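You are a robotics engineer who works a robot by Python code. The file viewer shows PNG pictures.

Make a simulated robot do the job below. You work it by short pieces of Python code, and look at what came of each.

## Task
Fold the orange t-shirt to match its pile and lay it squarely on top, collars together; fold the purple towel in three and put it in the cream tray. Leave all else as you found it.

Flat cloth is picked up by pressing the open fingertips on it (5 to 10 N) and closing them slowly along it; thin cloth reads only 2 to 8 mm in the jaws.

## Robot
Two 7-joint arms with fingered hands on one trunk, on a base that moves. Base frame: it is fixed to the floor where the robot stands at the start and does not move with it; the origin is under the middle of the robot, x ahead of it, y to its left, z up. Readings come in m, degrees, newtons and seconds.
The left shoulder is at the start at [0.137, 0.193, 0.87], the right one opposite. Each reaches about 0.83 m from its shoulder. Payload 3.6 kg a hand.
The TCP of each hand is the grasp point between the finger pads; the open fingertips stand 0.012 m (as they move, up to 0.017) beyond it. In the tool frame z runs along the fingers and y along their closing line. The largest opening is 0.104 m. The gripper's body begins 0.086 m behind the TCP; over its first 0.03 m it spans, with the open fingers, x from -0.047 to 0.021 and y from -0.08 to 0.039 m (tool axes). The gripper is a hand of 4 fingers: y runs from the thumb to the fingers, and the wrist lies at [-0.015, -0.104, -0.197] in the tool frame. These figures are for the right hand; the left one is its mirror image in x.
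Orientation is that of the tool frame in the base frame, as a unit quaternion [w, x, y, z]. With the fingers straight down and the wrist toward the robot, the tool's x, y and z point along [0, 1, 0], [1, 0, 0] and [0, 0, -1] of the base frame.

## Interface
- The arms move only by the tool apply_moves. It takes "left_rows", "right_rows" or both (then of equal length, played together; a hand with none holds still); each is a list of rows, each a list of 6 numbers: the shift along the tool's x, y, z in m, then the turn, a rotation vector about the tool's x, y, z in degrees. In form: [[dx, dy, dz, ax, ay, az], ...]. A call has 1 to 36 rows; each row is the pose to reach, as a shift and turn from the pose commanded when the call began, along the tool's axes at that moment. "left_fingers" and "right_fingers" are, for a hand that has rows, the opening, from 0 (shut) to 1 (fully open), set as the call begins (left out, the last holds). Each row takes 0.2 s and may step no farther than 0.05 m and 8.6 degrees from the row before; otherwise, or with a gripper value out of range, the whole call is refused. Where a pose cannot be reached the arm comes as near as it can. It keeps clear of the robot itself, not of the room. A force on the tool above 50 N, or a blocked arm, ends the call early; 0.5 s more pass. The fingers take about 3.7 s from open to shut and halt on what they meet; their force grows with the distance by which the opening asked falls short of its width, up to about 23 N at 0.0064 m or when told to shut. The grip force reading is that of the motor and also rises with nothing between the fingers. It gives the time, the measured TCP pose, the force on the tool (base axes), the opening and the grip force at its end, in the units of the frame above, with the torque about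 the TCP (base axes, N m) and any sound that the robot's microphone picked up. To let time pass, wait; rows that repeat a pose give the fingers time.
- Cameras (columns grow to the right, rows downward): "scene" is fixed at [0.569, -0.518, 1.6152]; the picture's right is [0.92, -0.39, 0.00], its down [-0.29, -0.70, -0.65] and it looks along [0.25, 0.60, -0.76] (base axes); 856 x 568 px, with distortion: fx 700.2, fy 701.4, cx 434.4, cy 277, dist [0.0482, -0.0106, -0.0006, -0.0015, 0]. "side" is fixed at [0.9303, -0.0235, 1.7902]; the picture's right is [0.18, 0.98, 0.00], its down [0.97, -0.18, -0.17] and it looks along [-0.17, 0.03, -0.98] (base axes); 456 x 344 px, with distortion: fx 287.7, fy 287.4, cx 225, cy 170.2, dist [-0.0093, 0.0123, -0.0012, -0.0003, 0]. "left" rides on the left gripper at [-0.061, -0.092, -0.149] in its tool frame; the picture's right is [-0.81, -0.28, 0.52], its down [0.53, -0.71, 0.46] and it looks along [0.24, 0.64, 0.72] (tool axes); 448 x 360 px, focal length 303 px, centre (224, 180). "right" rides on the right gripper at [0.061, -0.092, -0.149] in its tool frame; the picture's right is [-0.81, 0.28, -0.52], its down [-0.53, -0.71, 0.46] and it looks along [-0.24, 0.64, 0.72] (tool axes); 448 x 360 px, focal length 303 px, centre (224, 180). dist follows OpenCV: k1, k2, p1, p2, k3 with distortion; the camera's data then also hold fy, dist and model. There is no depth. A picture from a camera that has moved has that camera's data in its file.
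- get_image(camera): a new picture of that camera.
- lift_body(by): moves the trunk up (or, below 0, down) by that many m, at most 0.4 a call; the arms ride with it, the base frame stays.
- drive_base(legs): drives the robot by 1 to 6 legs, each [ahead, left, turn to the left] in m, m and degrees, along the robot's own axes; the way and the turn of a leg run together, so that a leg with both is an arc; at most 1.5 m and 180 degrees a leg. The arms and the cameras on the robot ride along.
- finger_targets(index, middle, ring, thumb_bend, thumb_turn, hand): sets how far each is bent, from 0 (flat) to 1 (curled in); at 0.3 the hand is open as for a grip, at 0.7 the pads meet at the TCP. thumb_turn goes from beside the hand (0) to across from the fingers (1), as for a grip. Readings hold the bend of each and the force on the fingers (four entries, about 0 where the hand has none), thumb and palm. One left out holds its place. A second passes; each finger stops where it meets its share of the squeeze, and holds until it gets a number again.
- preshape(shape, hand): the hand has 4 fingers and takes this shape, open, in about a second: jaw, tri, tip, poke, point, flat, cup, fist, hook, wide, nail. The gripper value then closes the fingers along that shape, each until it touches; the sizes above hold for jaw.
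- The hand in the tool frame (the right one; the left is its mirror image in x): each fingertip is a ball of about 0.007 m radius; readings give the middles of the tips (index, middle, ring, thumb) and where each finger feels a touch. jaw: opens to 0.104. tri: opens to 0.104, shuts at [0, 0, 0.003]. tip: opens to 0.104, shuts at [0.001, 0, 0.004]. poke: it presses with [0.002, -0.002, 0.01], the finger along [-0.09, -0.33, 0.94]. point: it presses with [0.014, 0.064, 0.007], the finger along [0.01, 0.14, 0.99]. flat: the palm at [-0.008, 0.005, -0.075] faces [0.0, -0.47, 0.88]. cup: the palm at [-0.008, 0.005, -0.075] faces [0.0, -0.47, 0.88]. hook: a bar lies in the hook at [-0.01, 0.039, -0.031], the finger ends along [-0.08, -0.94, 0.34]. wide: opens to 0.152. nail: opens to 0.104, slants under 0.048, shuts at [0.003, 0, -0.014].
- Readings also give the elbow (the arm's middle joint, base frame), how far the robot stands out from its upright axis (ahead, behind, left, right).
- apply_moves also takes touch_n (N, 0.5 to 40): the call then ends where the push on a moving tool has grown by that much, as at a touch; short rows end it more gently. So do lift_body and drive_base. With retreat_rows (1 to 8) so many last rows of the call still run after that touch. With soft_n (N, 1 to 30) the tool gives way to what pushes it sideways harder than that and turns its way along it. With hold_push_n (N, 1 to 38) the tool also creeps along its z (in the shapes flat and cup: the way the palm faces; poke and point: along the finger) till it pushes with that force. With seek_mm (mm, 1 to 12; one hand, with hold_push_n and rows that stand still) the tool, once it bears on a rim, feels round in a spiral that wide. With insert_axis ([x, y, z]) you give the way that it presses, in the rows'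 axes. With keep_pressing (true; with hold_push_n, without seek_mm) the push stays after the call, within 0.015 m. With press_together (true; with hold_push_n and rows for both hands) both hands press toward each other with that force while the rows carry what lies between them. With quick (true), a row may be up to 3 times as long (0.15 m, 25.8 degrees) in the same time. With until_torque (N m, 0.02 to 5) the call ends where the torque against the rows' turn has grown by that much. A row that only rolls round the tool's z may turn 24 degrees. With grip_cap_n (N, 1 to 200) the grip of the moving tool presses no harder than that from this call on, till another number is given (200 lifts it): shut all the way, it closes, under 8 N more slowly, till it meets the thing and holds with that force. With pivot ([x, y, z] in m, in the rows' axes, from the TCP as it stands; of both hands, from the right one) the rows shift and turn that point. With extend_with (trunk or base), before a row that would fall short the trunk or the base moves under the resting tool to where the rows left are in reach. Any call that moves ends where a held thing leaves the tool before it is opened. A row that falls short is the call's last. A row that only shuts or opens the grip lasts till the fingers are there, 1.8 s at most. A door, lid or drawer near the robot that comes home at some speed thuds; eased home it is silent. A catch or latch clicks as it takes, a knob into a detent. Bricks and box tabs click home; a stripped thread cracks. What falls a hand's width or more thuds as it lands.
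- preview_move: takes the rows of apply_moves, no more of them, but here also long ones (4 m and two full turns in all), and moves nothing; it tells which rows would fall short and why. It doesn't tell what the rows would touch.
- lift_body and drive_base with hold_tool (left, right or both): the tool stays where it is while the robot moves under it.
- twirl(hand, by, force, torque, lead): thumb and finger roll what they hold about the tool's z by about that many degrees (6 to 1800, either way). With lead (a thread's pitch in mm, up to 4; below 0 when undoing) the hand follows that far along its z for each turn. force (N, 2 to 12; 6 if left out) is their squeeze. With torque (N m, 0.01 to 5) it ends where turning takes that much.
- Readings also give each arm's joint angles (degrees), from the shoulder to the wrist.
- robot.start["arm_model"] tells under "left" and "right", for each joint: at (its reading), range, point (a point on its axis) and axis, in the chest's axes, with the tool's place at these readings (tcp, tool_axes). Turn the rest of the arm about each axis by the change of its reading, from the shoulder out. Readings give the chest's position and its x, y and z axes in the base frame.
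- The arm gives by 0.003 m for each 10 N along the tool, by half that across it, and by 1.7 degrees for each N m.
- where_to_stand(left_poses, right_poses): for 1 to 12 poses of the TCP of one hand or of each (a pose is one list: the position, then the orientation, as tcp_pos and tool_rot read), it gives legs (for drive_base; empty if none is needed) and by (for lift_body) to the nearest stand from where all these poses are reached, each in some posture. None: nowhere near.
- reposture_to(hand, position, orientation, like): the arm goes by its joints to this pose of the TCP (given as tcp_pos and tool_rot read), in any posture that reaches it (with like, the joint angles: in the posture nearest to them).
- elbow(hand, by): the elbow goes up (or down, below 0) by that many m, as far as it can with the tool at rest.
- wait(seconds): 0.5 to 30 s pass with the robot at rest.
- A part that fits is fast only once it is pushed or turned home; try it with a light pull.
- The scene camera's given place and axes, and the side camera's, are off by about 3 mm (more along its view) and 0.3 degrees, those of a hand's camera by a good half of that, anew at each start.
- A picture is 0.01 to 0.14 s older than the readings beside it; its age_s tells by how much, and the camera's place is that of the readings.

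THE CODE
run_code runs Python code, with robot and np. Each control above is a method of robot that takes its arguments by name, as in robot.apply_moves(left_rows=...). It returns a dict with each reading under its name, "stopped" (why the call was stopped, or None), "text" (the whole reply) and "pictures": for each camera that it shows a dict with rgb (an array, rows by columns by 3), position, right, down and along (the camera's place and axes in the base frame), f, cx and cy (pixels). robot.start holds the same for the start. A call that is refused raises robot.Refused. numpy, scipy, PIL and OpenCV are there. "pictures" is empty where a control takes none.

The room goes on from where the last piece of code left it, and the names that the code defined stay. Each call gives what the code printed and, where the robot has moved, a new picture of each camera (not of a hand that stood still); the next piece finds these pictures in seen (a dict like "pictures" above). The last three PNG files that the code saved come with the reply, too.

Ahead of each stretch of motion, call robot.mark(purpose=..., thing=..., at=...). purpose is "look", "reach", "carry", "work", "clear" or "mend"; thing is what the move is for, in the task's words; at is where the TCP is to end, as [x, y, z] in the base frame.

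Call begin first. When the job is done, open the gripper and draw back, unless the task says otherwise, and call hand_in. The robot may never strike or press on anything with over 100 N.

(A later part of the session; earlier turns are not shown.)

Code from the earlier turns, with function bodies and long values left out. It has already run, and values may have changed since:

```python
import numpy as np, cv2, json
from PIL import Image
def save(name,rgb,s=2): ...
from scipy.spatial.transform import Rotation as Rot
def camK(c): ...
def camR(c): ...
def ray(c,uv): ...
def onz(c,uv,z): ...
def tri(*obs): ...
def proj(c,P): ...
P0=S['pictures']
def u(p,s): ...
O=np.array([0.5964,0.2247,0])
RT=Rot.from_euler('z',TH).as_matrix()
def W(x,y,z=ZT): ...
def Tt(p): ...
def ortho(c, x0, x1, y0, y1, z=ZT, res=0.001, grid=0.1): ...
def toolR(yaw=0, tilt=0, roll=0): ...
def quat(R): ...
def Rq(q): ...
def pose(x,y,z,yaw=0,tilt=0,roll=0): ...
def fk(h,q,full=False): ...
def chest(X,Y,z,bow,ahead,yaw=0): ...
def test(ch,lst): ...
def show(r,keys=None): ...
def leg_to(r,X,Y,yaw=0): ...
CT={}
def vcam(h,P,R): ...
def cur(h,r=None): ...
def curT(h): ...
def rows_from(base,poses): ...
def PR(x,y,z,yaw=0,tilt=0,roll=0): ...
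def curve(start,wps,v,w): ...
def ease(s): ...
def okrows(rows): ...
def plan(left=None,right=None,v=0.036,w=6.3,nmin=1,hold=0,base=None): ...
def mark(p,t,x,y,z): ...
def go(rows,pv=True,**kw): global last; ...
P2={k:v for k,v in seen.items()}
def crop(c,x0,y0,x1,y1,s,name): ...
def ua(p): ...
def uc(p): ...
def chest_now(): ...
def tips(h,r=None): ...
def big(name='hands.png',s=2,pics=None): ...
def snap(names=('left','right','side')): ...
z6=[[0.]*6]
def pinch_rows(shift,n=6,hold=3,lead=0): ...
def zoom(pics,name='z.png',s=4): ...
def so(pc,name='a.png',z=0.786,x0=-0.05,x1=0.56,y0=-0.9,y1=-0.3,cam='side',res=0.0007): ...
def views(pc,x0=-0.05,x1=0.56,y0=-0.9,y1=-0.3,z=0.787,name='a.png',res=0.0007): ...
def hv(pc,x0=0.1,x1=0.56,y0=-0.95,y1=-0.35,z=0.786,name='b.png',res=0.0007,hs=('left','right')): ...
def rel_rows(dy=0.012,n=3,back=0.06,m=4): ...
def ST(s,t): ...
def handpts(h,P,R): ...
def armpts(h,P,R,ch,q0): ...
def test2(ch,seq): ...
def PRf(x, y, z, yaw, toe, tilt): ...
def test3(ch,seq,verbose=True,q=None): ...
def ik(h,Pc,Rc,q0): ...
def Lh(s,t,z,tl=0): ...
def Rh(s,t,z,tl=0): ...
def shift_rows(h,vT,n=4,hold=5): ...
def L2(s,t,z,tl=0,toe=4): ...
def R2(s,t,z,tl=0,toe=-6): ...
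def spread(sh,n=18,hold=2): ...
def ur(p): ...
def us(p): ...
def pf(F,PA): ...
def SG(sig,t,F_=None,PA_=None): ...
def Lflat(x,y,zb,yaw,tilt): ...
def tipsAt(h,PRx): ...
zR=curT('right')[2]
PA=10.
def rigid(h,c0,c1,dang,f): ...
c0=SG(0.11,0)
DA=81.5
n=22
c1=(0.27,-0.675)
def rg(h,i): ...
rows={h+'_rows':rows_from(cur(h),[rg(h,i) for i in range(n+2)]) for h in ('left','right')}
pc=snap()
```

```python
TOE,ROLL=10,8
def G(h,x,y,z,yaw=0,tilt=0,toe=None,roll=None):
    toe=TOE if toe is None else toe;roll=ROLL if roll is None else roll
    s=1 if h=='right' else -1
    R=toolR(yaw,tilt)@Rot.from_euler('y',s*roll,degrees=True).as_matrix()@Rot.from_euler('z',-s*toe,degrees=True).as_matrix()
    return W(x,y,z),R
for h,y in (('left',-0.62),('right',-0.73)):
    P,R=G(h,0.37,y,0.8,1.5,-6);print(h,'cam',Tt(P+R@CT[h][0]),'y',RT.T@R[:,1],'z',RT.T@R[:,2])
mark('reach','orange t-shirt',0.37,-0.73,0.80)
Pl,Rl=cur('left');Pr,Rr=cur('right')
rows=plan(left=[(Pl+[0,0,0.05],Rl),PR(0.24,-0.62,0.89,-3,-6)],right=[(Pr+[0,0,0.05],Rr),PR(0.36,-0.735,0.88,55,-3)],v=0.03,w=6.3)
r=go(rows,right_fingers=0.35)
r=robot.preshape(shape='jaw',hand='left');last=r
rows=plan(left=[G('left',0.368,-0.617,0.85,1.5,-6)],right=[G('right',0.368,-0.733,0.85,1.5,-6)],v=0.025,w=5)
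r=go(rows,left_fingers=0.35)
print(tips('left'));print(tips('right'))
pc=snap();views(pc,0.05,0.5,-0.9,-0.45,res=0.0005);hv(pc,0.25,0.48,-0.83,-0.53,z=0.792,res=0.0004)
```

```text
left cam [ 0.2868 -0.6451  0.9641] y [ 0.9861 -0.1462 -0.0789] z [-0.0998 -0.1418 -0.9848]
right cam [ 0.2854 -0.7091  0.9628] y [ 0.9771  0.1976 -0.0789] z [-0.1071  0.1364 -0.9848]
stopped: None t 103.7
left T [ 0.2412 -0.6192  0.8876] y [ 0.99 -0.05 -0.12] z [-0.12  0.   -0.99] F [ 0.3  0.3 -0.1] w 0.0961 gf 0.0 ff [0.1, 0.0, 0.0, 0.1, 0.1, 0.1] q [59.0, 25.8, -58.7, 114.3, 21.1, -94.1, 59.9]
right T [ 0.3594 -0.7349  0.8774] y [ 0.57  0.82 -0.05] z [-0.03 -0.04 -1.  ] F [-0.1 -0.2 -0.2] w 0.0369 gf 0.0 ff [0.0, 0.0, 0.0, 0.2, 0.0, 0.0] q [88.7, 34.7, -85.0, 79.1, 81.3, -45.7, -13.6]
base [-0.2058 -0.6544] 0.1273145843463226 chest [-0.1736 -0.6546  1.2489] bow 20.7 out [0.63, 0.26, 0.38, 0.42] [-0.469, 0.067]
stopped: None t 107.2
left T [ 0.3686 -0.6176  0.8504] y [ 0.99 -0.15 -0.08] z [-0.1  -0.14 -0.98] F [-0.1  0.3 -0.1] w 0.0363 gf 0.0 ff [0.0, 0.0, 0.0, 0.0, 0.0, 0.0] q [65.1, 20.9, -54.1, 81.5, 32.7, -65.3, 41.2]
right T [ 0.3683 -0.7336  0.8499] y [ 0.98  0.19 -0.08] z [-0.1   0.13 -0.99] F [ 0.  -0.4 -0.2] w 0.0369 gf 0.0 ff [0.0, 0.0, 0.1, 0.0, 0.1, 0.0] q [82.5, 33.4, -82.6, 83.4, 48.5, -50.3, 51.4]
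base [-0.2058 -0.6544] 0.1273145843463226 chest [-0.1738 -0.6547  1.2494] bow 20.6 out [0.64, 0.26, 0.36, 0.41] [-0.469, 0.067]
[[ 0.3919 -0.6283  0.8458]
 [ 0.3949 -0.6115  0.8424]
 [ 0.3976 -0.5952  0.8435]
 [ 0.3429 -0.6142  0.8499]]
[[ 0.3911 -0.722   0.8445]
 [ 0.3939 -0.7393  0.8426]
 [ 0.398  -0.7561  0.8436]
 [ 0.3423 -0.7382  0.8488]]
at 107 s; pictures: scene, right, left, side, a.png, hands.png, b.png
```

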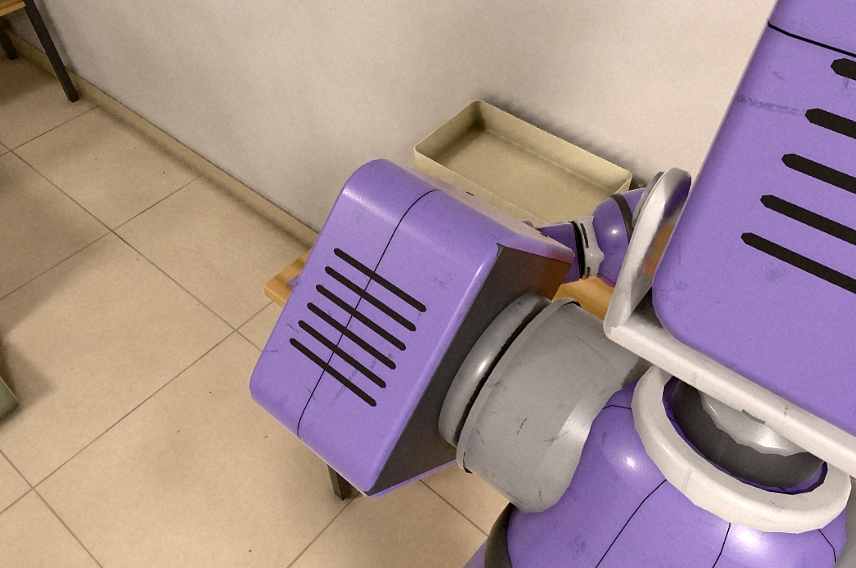

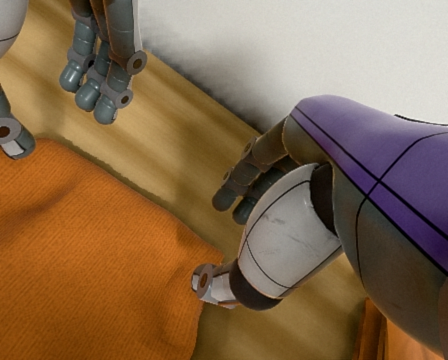

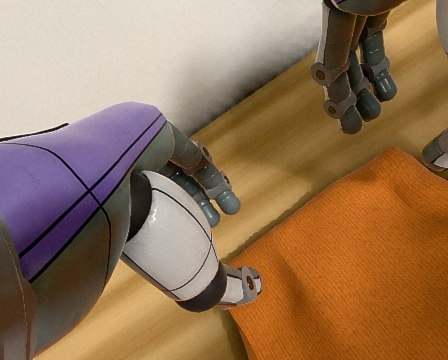

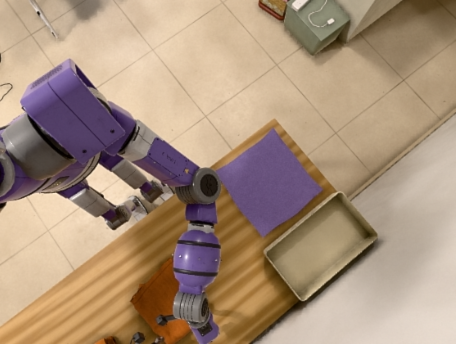

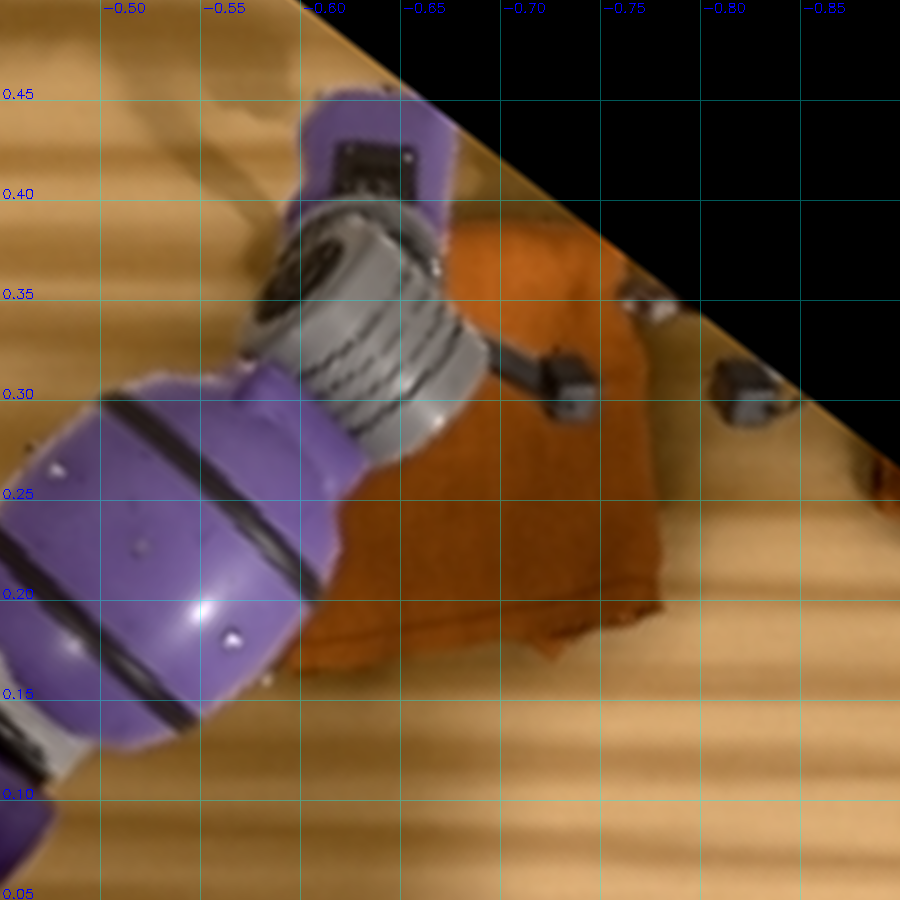

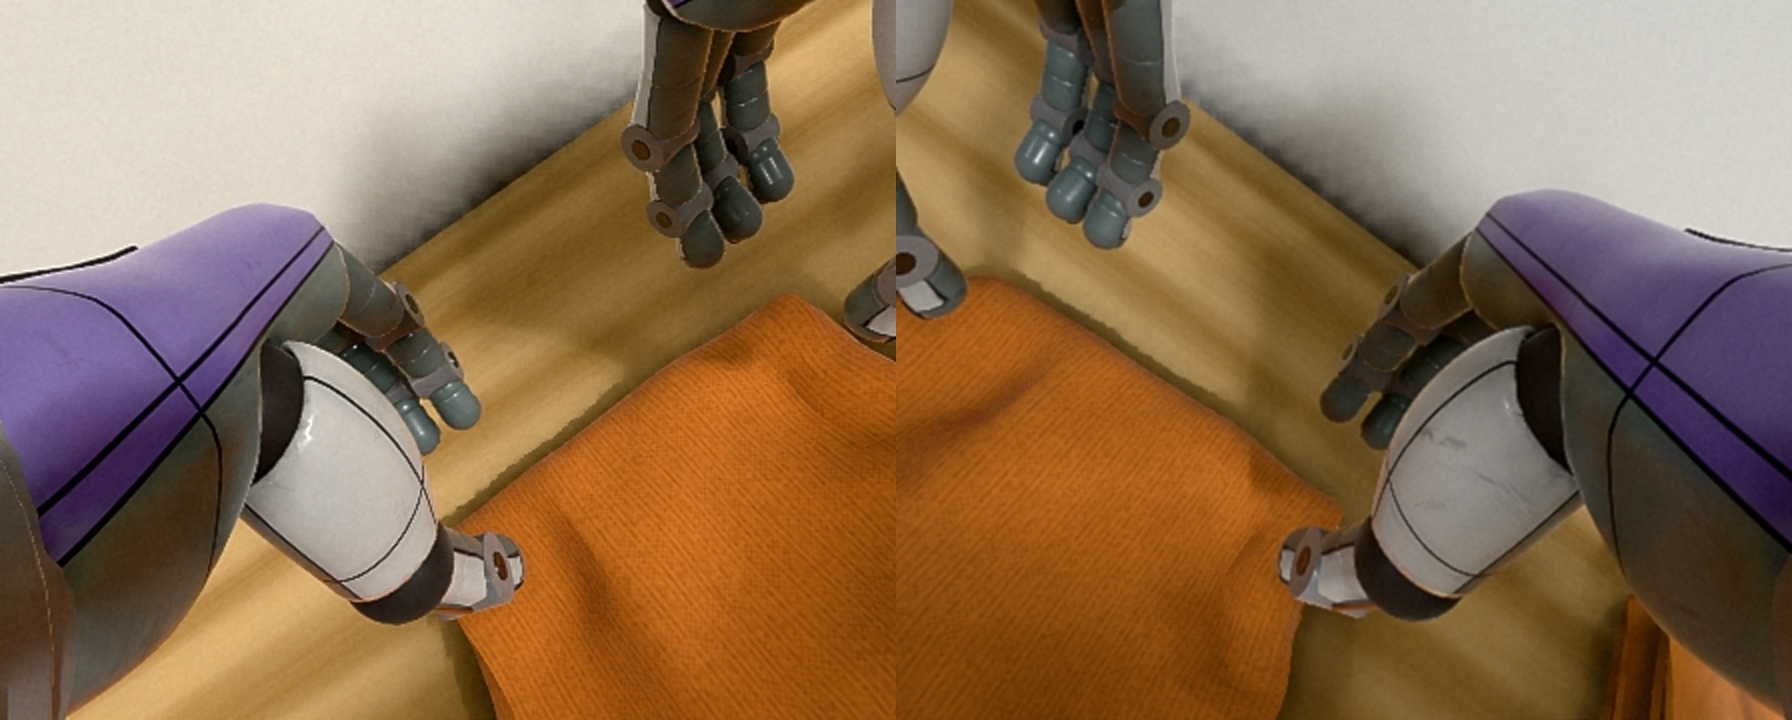

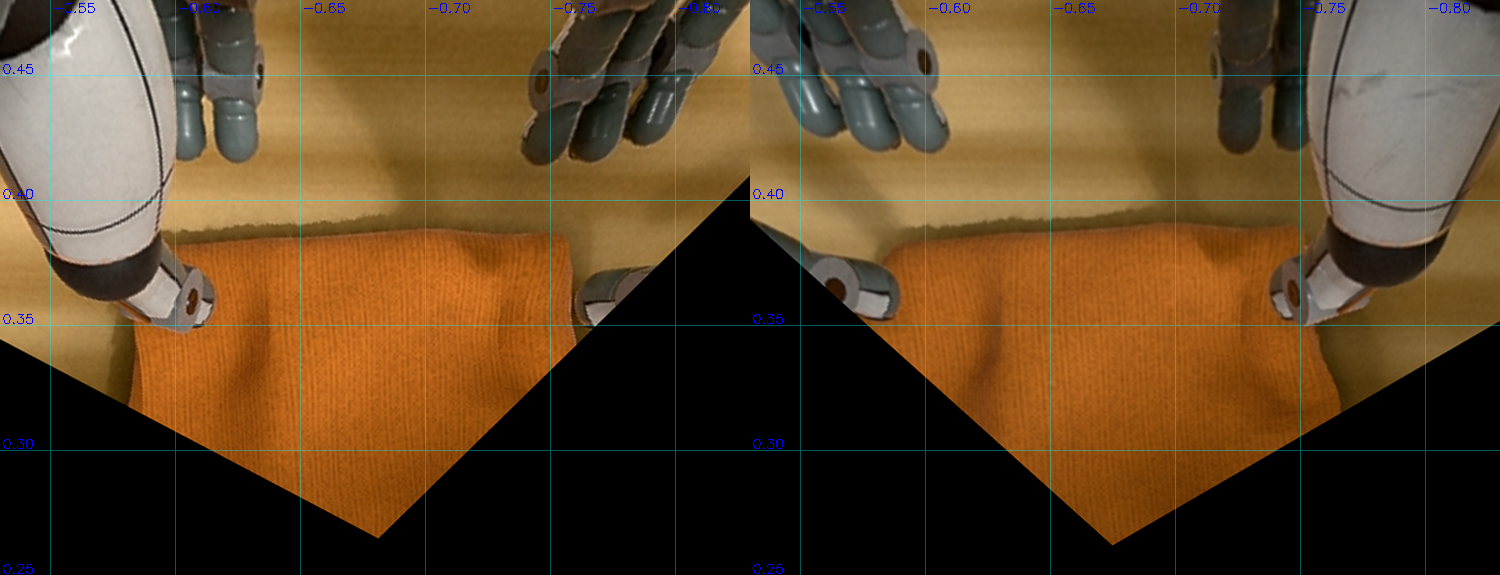

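```python
rows=plan(left=[G('left',0.373,-0.616,0.82,1.5,-6)],right=[G('right',0.377,-0.725,0.82,1.5,-6)],v=0.012)
r=go(rows,left_fingers=0.26,right_fingers=0.26)
rows=plan(left=[G('left',0.373,-0.616,0.792,1.5,-6)],right=[G('right',0.377,-0.725,0.792,1.5,-6)],v=0.005)
r=go(rows,touch_n=4,pv=False)
r=go(dict(left_rows=z6*3,right_rows=z6*3),pv=False,hold_push_n=8)
print(tips('left'));print(tips('right'))
pc=snap(('left','right'));zoom(pc,'z0.png')
r=go(dict(left_rows=shift_rows('left',(-0.009,0),4,4),right_rows=shift_rows('right',(-0.009,0),4,4)),pv=False,hold_push_n=7,left_fingers=0,right_fingers=0)
print(tips('left'));print(tips('right'))
pc=snap();zoom(pc)
```

```text
stopped: None t 108.3
left T [ 0.3723 -0.6159  0.8196] y [ 0.99 -0.15 -0.08] z [-0.1  -0.14 -0.98] F [ 0.   0.2 -0.2] w 0.0279 gf 0.0 ff [0.0, 0.1, 0.0, 0.0, 0.1, 0.1] q [63.7, 19.4, -54.6, 76.2, 31.7, -60.4, 39.6]
right T [ 0.3765 -0.7252  0.8199] y [ 0.98  0.2  -0.09] z [-0.12  0.14 -0.98] F [ 0.2 -0.3 -0.2] w 0.0298 gf 0.1 ff [0.0, 0.1, 0.0, 0.0, 0.1, 0.0] q [80.3, 29.4, -82.9, 75.8, 49.1, -46.2, 48.1]
base [-0.2058 -0.6544] 0.1273145843463226 chest [-0.1738 -0.6548  1.2494] bow 20.6 out [0.65, 0.26, 0.35, 0.39] [-0.469, 0.067]
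stopped: stopped in row 6 (left hand): the force on the tool changed by as much as was asked; the commanded pose now lies on the row's line, as far along as the tool got t 110.2
left T [ 0.3726 -0.6161  0.7974] y [ 0.99 -0.14 -0.08] z [-0.1  -0.14 -0.99] F [-0.9  0.4  2.1] w 0.0248 gf 7.7 ff [0.0, 0.0, 0.1, 0.0, 0.0, 0.1] q [62.4, 18.0, -55.0, 72.5, 29.9, -57.2, 39.4]
right T [ 0.3767 -0.7247  0.7976] y [ 0.98  0.2  -0.08] z [-0.11  0.13 -0.99] F [ 0.3 -0.   1.9] w 0.0282 gf 0.0 ff [0.0, 0.0, 0.0, 0.0, 0.0, 0.0] q [78.3, 27.6, -83.0, 72.1, 47.5, -43.8, 47.5]
base [-0.2058 -0.6544] 0.1273145843463226 chest [-0.1744 -0.6548  1.2494] bow 20.6 out [0.65, 0.26, 0.34, 0.38] [-0.469, 0.067]
stopped: None t 111.3
left T [ 0.3738 -0.617   0.7966] y [ 0.99 -0.14 -0.07] z [-0.09 -0.14 -0.99] F [1.1 1.7 7.6] w 0.0177 gf 0.8 ff [0.0, 0.0, 0.1, 0.0, 0.1, 0.1] q [62.3, 17.8, -54.9, 72.0, 29.7, -56.5, 39.3]
right T [ 0.3766 -0.7246  0.796 ] y [ 0.98  0.2  -0.08] z [-0.11  0.13 -0.99] F [-0.1 -0.9  7.2] w 0.0282 gf 0.0 ff [0.0, 0.0, 0.0, 0.0, 0.0, 0.1] q [78.2, 27.4, -82.9, 71.6, 47.7, -43.5, 47.2]
base [-0.2058 -0.6544] 0.1273145843463226 chest [-0.175  -0.6547  1.2495] bow 20.5 out [0.65, 0.26, 0.34, 0.38] [-0.469, 0.067]
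[[ 0.388  -0.626   0.7922]
 [ 0.3913 -0.6085  0.7903]
 [ 0.3889 -0.593   0.7906]
 [ 0.3606 -0.6154  0.7957]]
[[ 0.3951 -0.7135  0.7914]
 [ 0.3978 -0.7306  0.7889]
 [ 0.4019 -0.7475  0.7882]
 [ 0.3555 -0.7283  0.7952]]
stopped: None t 114.4
left T [ 0.3649 -0.6173  0.796 ] y [ 0.99 -0.14 -0.07] z [-0.09 -0.14 -0.99] F [2.1 0.6 6.4] w 0.0077 gf 23.0 ff [0.0, 0.0, 0.1, 0.0, 0.0, 0.1] q [60.9, 18.8, -54.8, 75.1, 28.4, -57.2, 40.7]
right T [ 0.3684 -0.7243  0.7981] y [ 0.98  0.2  -0.07] z [-0.1   0.13 -0.99] F [-0.4 -0.6  7.2] w 0.0 gf 23.0 ff [0.0, 0.0, 0.0, 0.1, 0.1, 0.0] q [77.5, 28.9, -82.7, 75.0, 45.4, -44.3, 49.4]
base [-0.2058 -0.6544] 0.1273145843463226 chest [-0.1748 -0.6547  1.2494] bow 20.6 out [0.63, 0.26, 0.35, 0.39] [-0.469, 0.067]
[[ 0.3743 -0.6264  0.7924]
 [ 0.3762 -0.6082  0.7902]
 [ 0.3756 -0.592   0.7899]
 [ 0.3598 -0.6185  0.7966]]
[[ 0.3723 -0.718   0.7931]
 [ 0.3742 -0.7369  0.791 ]
 [ 0.3738 -0.7512  0.7928]
 [ 0.3558 -0.7279  0.7952]]
at 115 s; pictures: scene, right, left, side, z0.png, z.png
```

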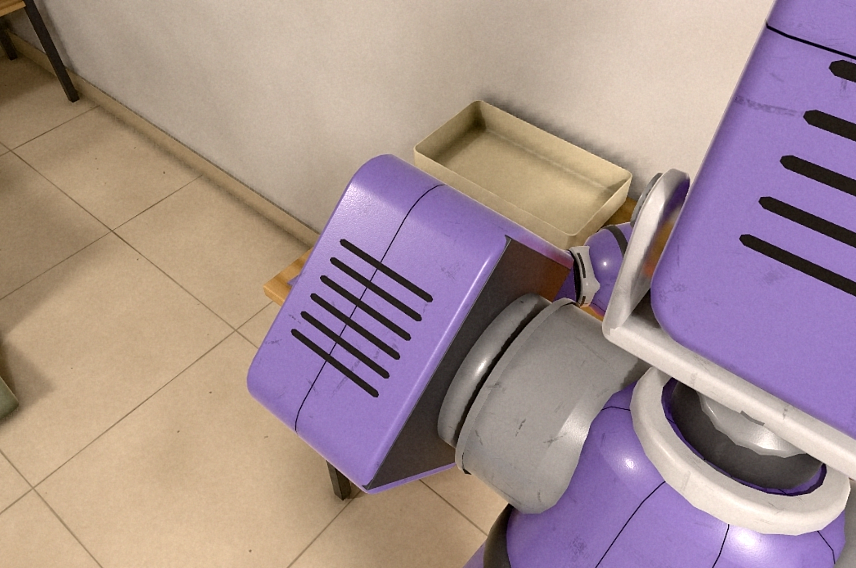

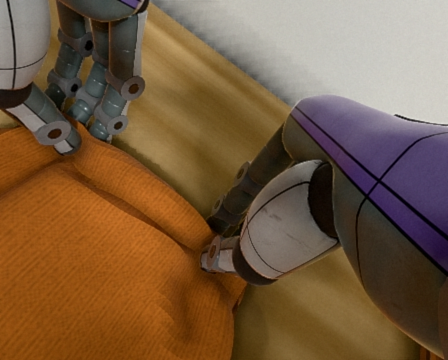

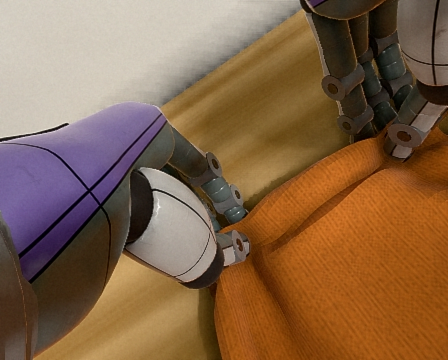

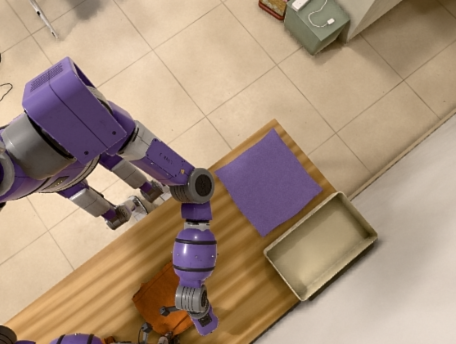

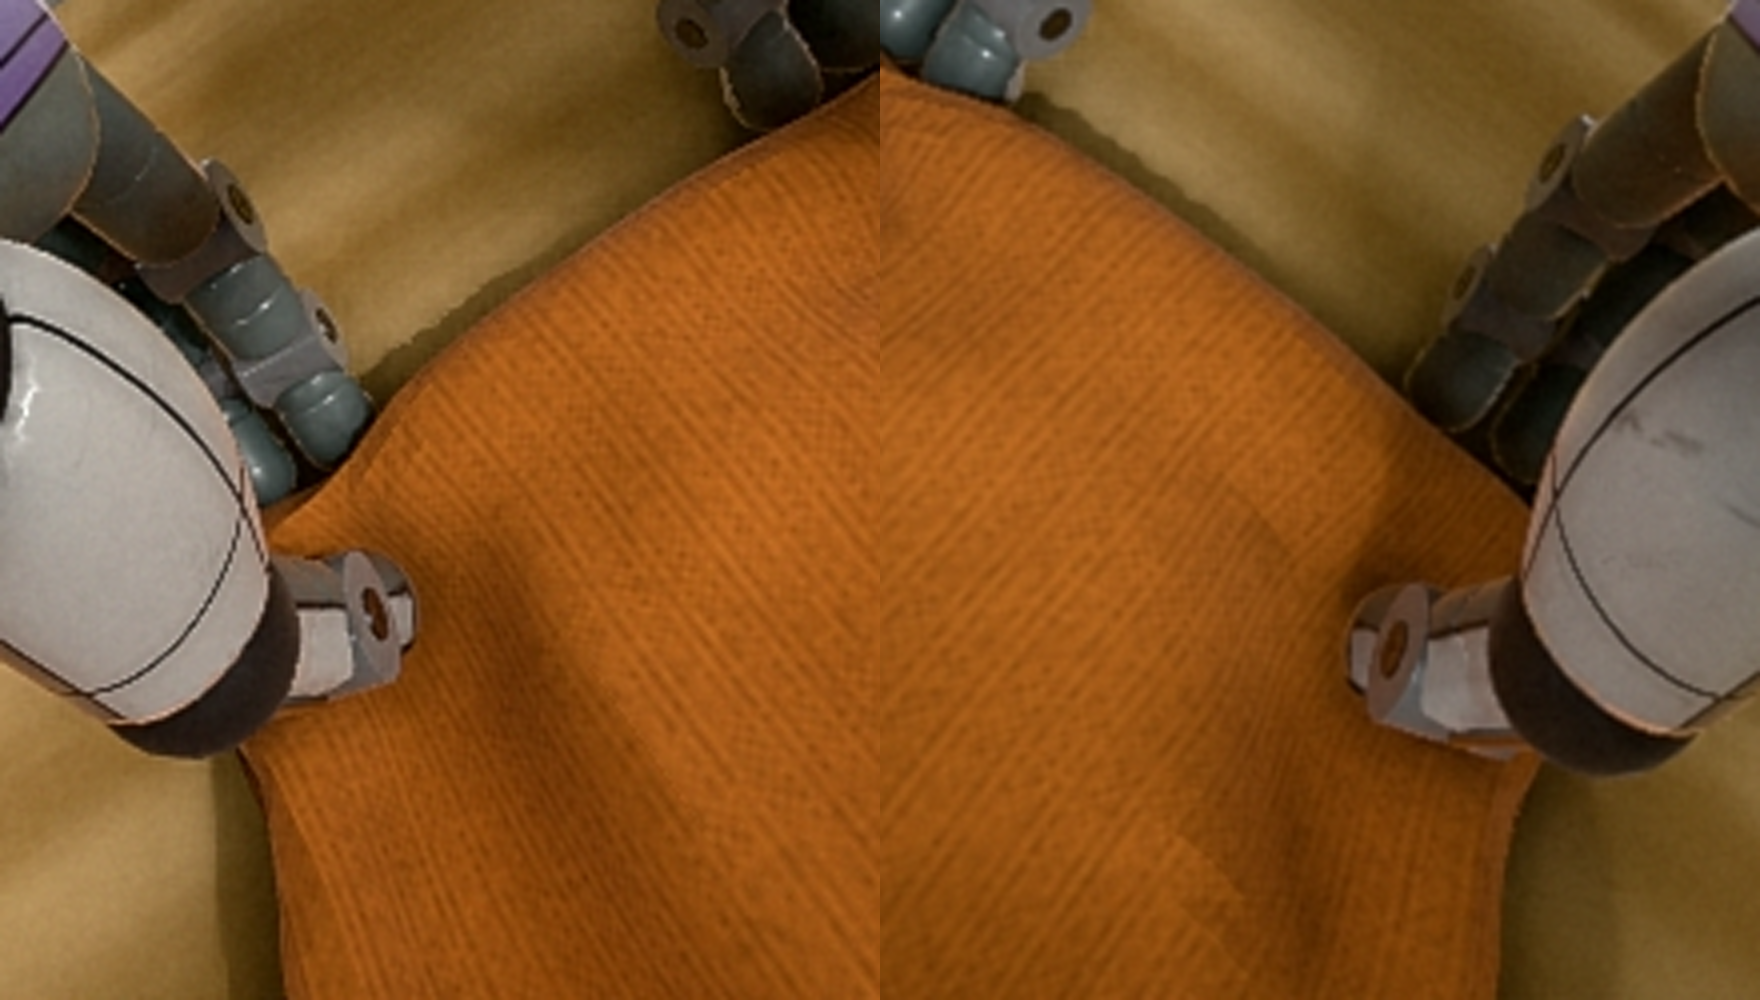

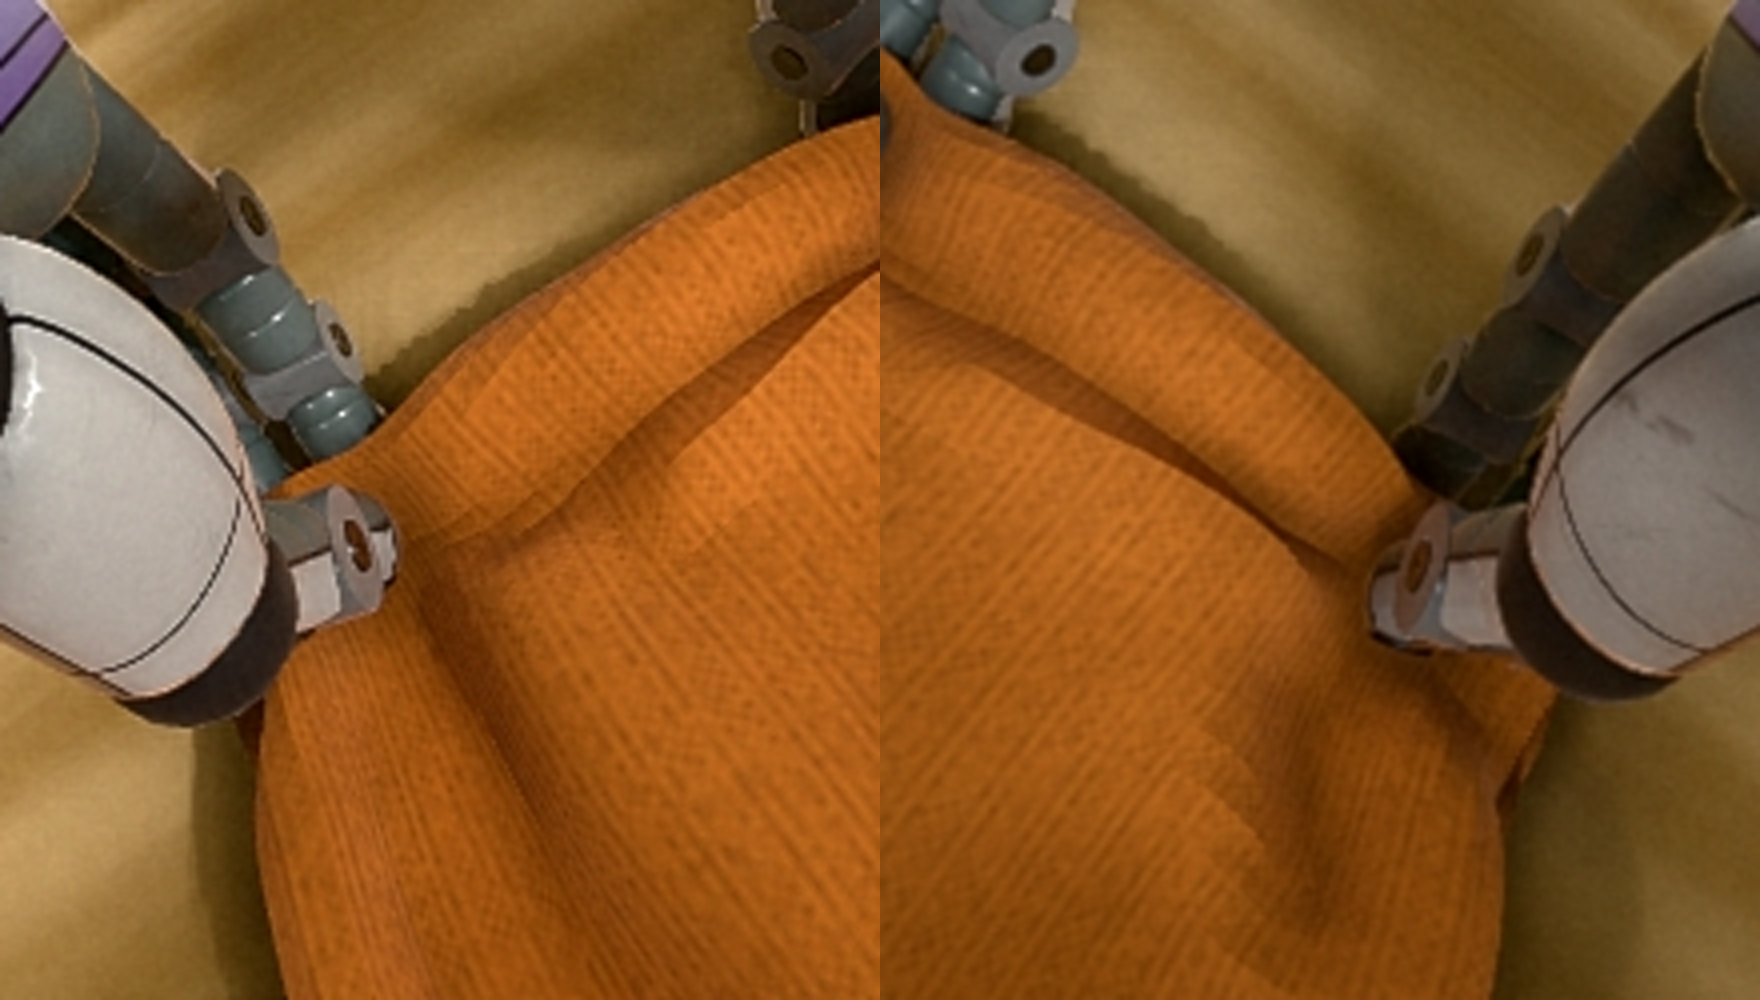

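```python
mark('carry','orange t-shirt',0.235,-1.03,0.845)
def both(x,yc,z,tilt,yaw=1.5,half=0.0535):
    a=np.radians(yaw);dx,dy=-np.sin(a)*half,np.cos(a)*half
    return G('left',x+dx,yc+dy,z,yaw,tilt),G('right',x-dx,yc-dy,z,yaw,tilt)
def plan2(lst,**k):
    b=[both(*a) for a in lst];return plan(left=[x[0] for x in b],right=[x[1] for x in b],**k)
rows=plan2([(0.362,-0.671,0.84,-6),(0.345,-0.671,0.93,-2),(0.345,-0.671,1.0,6),(0.36,-0.671,1.07,14)],v=0.022,w=4)
r=go(rows)
pc=snap(('left','right','side','scene'));big(pics=pc);crop(pc['side'],60,220,260,344,6,'c.png')
```

```text
stopped: None t 118.0
left T [ 0.36   -0.6171  1.066 ] y [ 0.96 -0.14  0.26] z [ 0.24 -0.13 -0.96] F [-0.   0.1 -0.3] w 0.0015 gf 22.8 ff [0.0, 0.0, 0.0, 0.1, 0.0, 0.0] q [74.6, 26.6, -47.9, 112.0, 26.6, -84.6, 49.3]
right T [ 0.3616 -0.7244  1.0666] y [0.95 0.19 0.26] z [ 0.24  0.14 -0.96] F [-0.1  0.  -0.6] w 0.0 gf 22.5 ff [0.0, 0.0, 0.0, 0.0, 0.0, 0.0] q [93.6, 42.9, -71.9, 113.3, 39.3, -67.7, 62.1]
base [-0.2058 -0.6544] 0.1273145843463226 chest [-0.1737 -0.6549  1.2493] bow 20.6 out [0.61, 0.26, 0.39, 0.45] [-0.469, 0.067]
at 118 s; pictures: scene, right, left, side, hands.png, c.png
```

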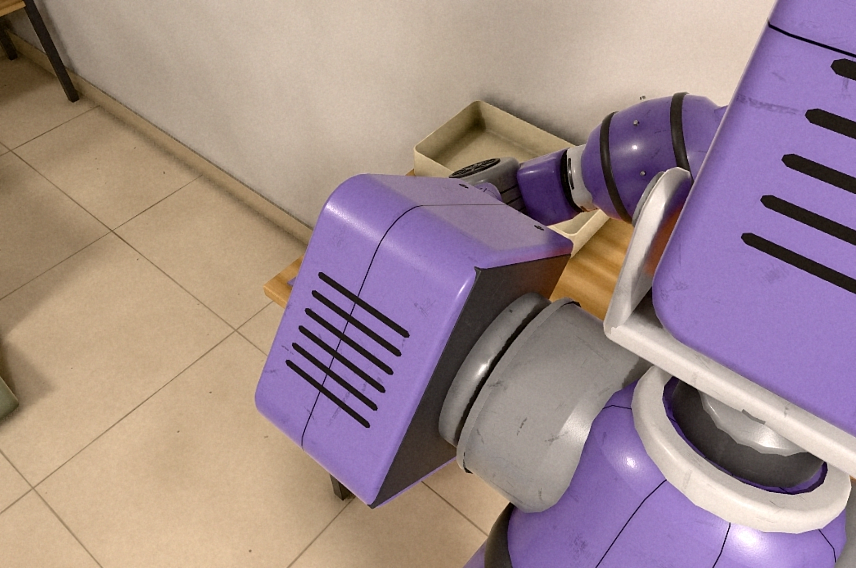

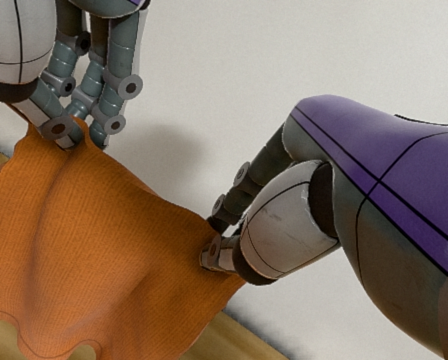

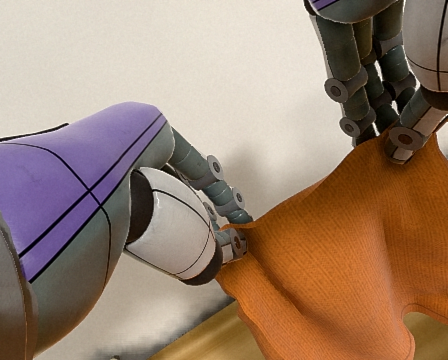

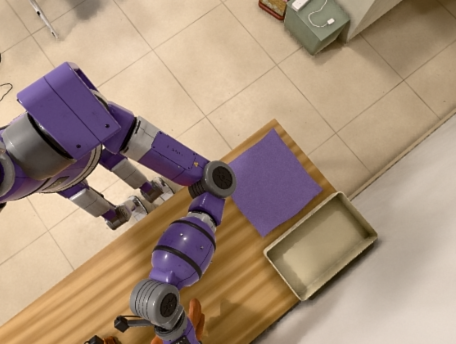

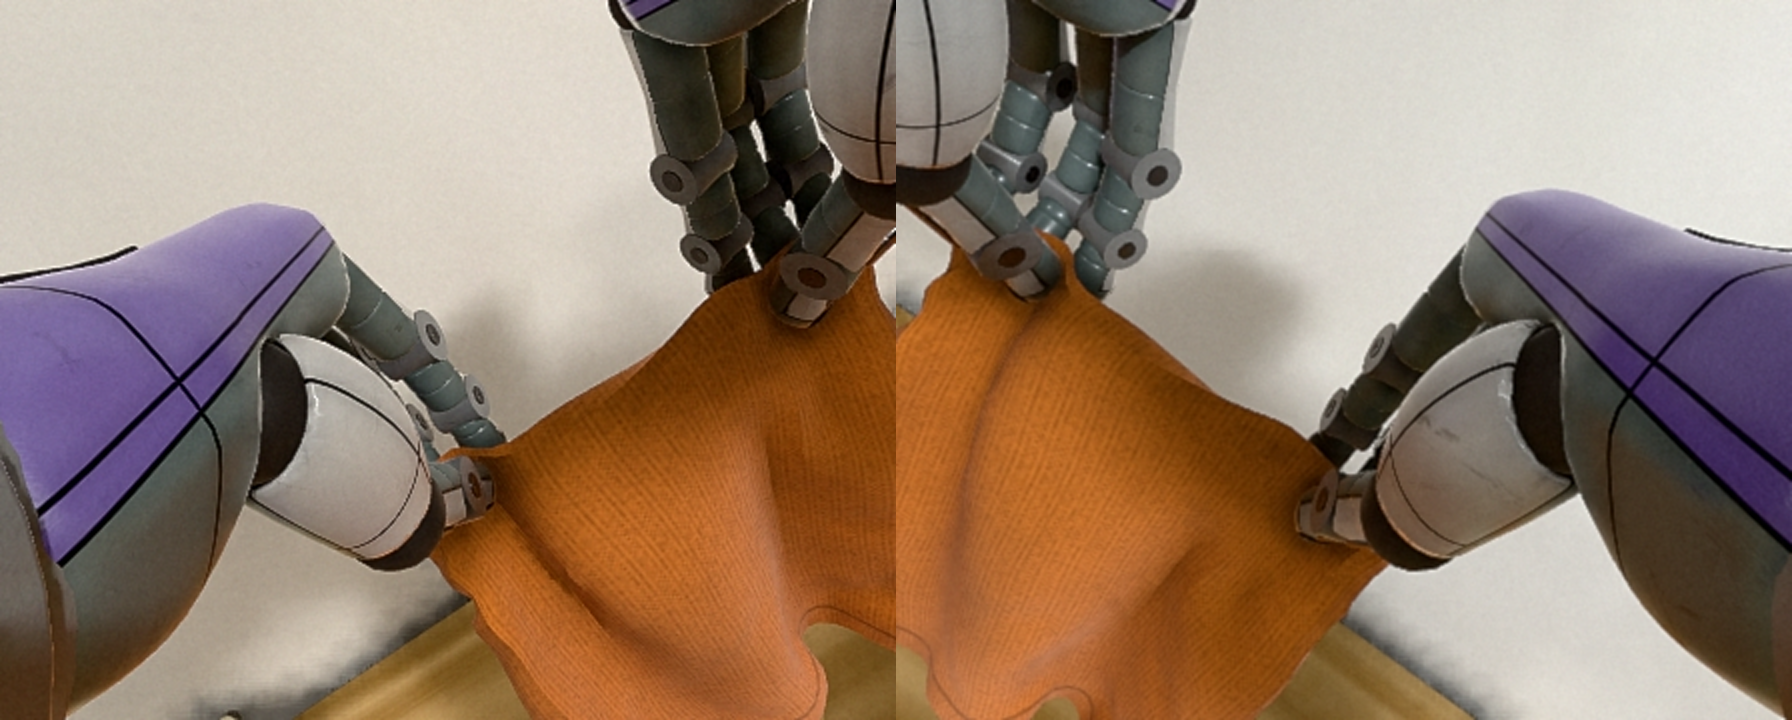

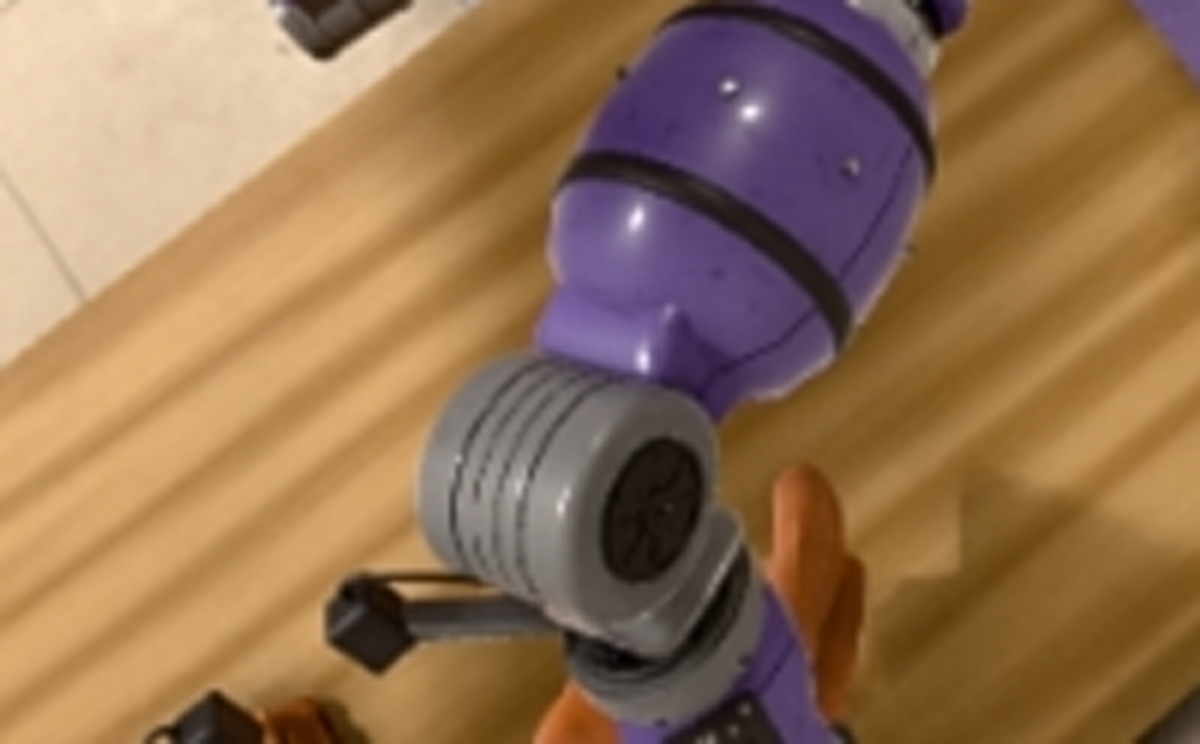

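```python
for n,a in dict(pole=(57,37),pole2=(30,0),cable=(11,87),cable2=(0,100),edge=(0,57)).items(): print(n,Tt(onz(P0['side'],a,0.0)))
p,e=tri((pc['left'],(412,335)),(pc['right'],(17,330)));print(Tt(p),e)
p,e=tri((pc['left'],(410,303)),(pc['right'],(-5,318)));print(Tt(p),e)
print(Tt(onz(pc['side'],(60+805/6,220+465/6),0.86)),Tt(onz(pc['side'],(60+860/6,220+570/6),0.86)))
Image.fromarray(ortho(P2['right'],-0.1,0.7,-1.9,-0.9,z=0.0,res=0.001)).save('a.png')
save('b.png',P2['right']['rgb'],3)
for Yb in (-0.90,-0.96):
    print(Yb);test3(chest(-0.206,Yb,1.249,20.6,0.032),[both(x,-0.973,z,tl) for x,z,tl in [(0.46,1.06,14),(0.42,1.0,25),(0.33,0.92,42),(0.24,0.85,55)]])
```

```text
pole [-1.5107 -0.5236  0.    ]
pole2 [-1.8685 -0.5196 -0.    ]
cable [-1.3842 -0.9618  0.    ]
cable2 [-1.3485 -1.0661  0.    ]
edge [-1.617  -0.9085  0.    ]
[ 0.284  -0.6683  1.0188] [0.0016, 0.0016]
[ 0.2712 -0.6691  1.0682] [0.0057, 0.0057]
[ 0.3067 -0.5903  0.86  ] [ 0.3638 -0.5983  0.86  ]
-0.9
L [ 92.  17. -65.  81.  32. -66.  52.] 0.000 40 R [ 92.  39. -66.  87.  49. -55.  39.] 0.000 57 clear 0.017 (7, 7)
L [ 77.  22. -66.  96.   8. -64.  63.] 0.000 45 R [ 72.  44. -58. 102.  22. -48.  51.] 0.000 42 clear 0.017 (7, 7)
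L [ 46.  22. -62. 107. -39. -56.  72.] 0.000 37 R [ 32.  42. -41. 114. -29. -34.  69.] 0.000 30 clear 0.017 (7, 7)
L [ 29.  22. -67.  99. -83. -55.  98.] 0.000 45 R [ 23.  45. -58. 106. -88. -47. 119.] 0.000 38 clear 0.017 (7, 7)
-0.96
L [ 89.  25. -61.  86.  35. -66.  47.] 0.000 48 R [ 94.  31. -68.  86.  44. -58.  46.] 0.000 54 clear 0.017 (7, 7)
L [ 73.  30. -60. 101.  11. -60.  58.] 0.000 43 R [ 74.  36. -62. 101.  17. -54.  56.] 0.000 43 clear 0.017 (7, 7)
L [ 40.  30. -53. 112. -36. -49.  70.] 0.000 32 R [ 38.  35. -49. 112. -32. -42.  68.] 0.000 32 clear 0.017 (7, 7)
L [ 25.  31. -61. 104. -84. -51. 103.] 0.000 40 R [ 25.  37. -60. 105. -86. -48. 109.] 0.000 39 clear 0.017 (7, 7)
at 118 s; pictures: a.png, b.png
```

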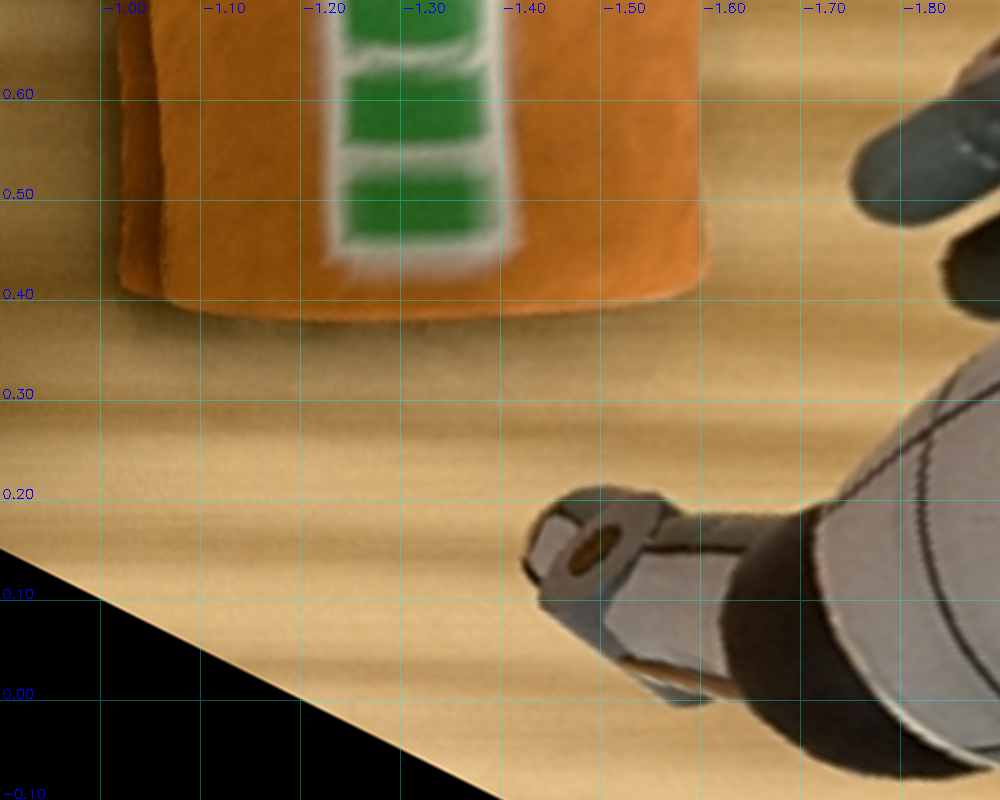

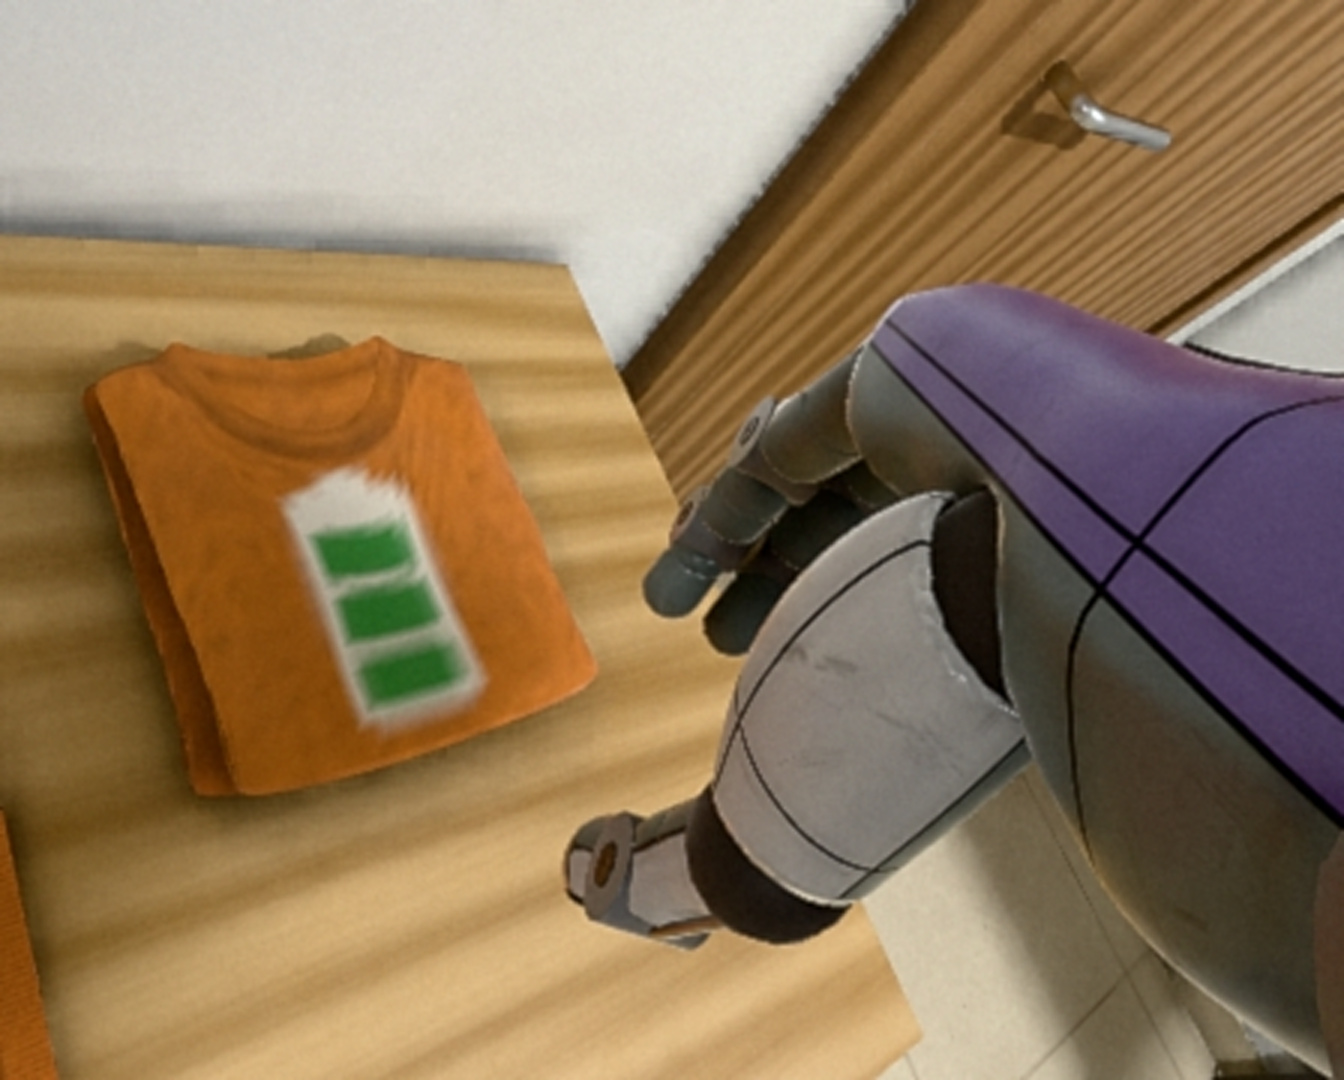

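```python
def front(c,X,y0,y1,z0,z1,res=0.0006):
    ys=np.arange(y1,y0,-res);zs=np.arange(z1,z0,-res);Y,Z=np.meshgrid(ys,zs)
    P=np.stack([np.full(Y.size,X),Y.ravel(),Z.ravel()],1)@RT.T+O
    uv=proj(c,P).astype(np.float32).reshape(Y.shape+(2,))
    im=cv2.remap(np.asarray(c['rgb']).astype(np.uint8),uv[...,0],uv[...,1],cv2.INTER_CUBIC)
    for z in np.arange(np.ceil(z0/.05)*.05,z1,.05):
        r=int((z1-z)/res);cv2.line(im,(0,r),(im.shape[1],r),(0,200,200),1);cv2.putText(im,'%.2f'%z,(2,r-2),0,0.45,(0,0,255),1)
    for y in np.arange(np.ceil(y0/.05)*.05,y1,.05):
        r=int((y1-y)/res);cv2.line(im,(r,0),(r,im.shape[0]),(0,200,200),1);cv2.putText(im,'%.2f'%y,(r+2,12),0,0.45,(0,0,255),1)
    return im
Image.fromarray(np.hstack([front(pc[h],0.34,-0.84,-0.5,0.78,1.12) for h in ('left','right')])).save('a.png')
Image.fromarray(np.hstack([ortho(pc[h],0.24,0.46,-0.82,-0.52,z=0.87,res=0.0005,grid=0.05) for h in ('left','right','side')])).save('b.png')
```

```text
at 118 s; pictures: a.png, b.png
```

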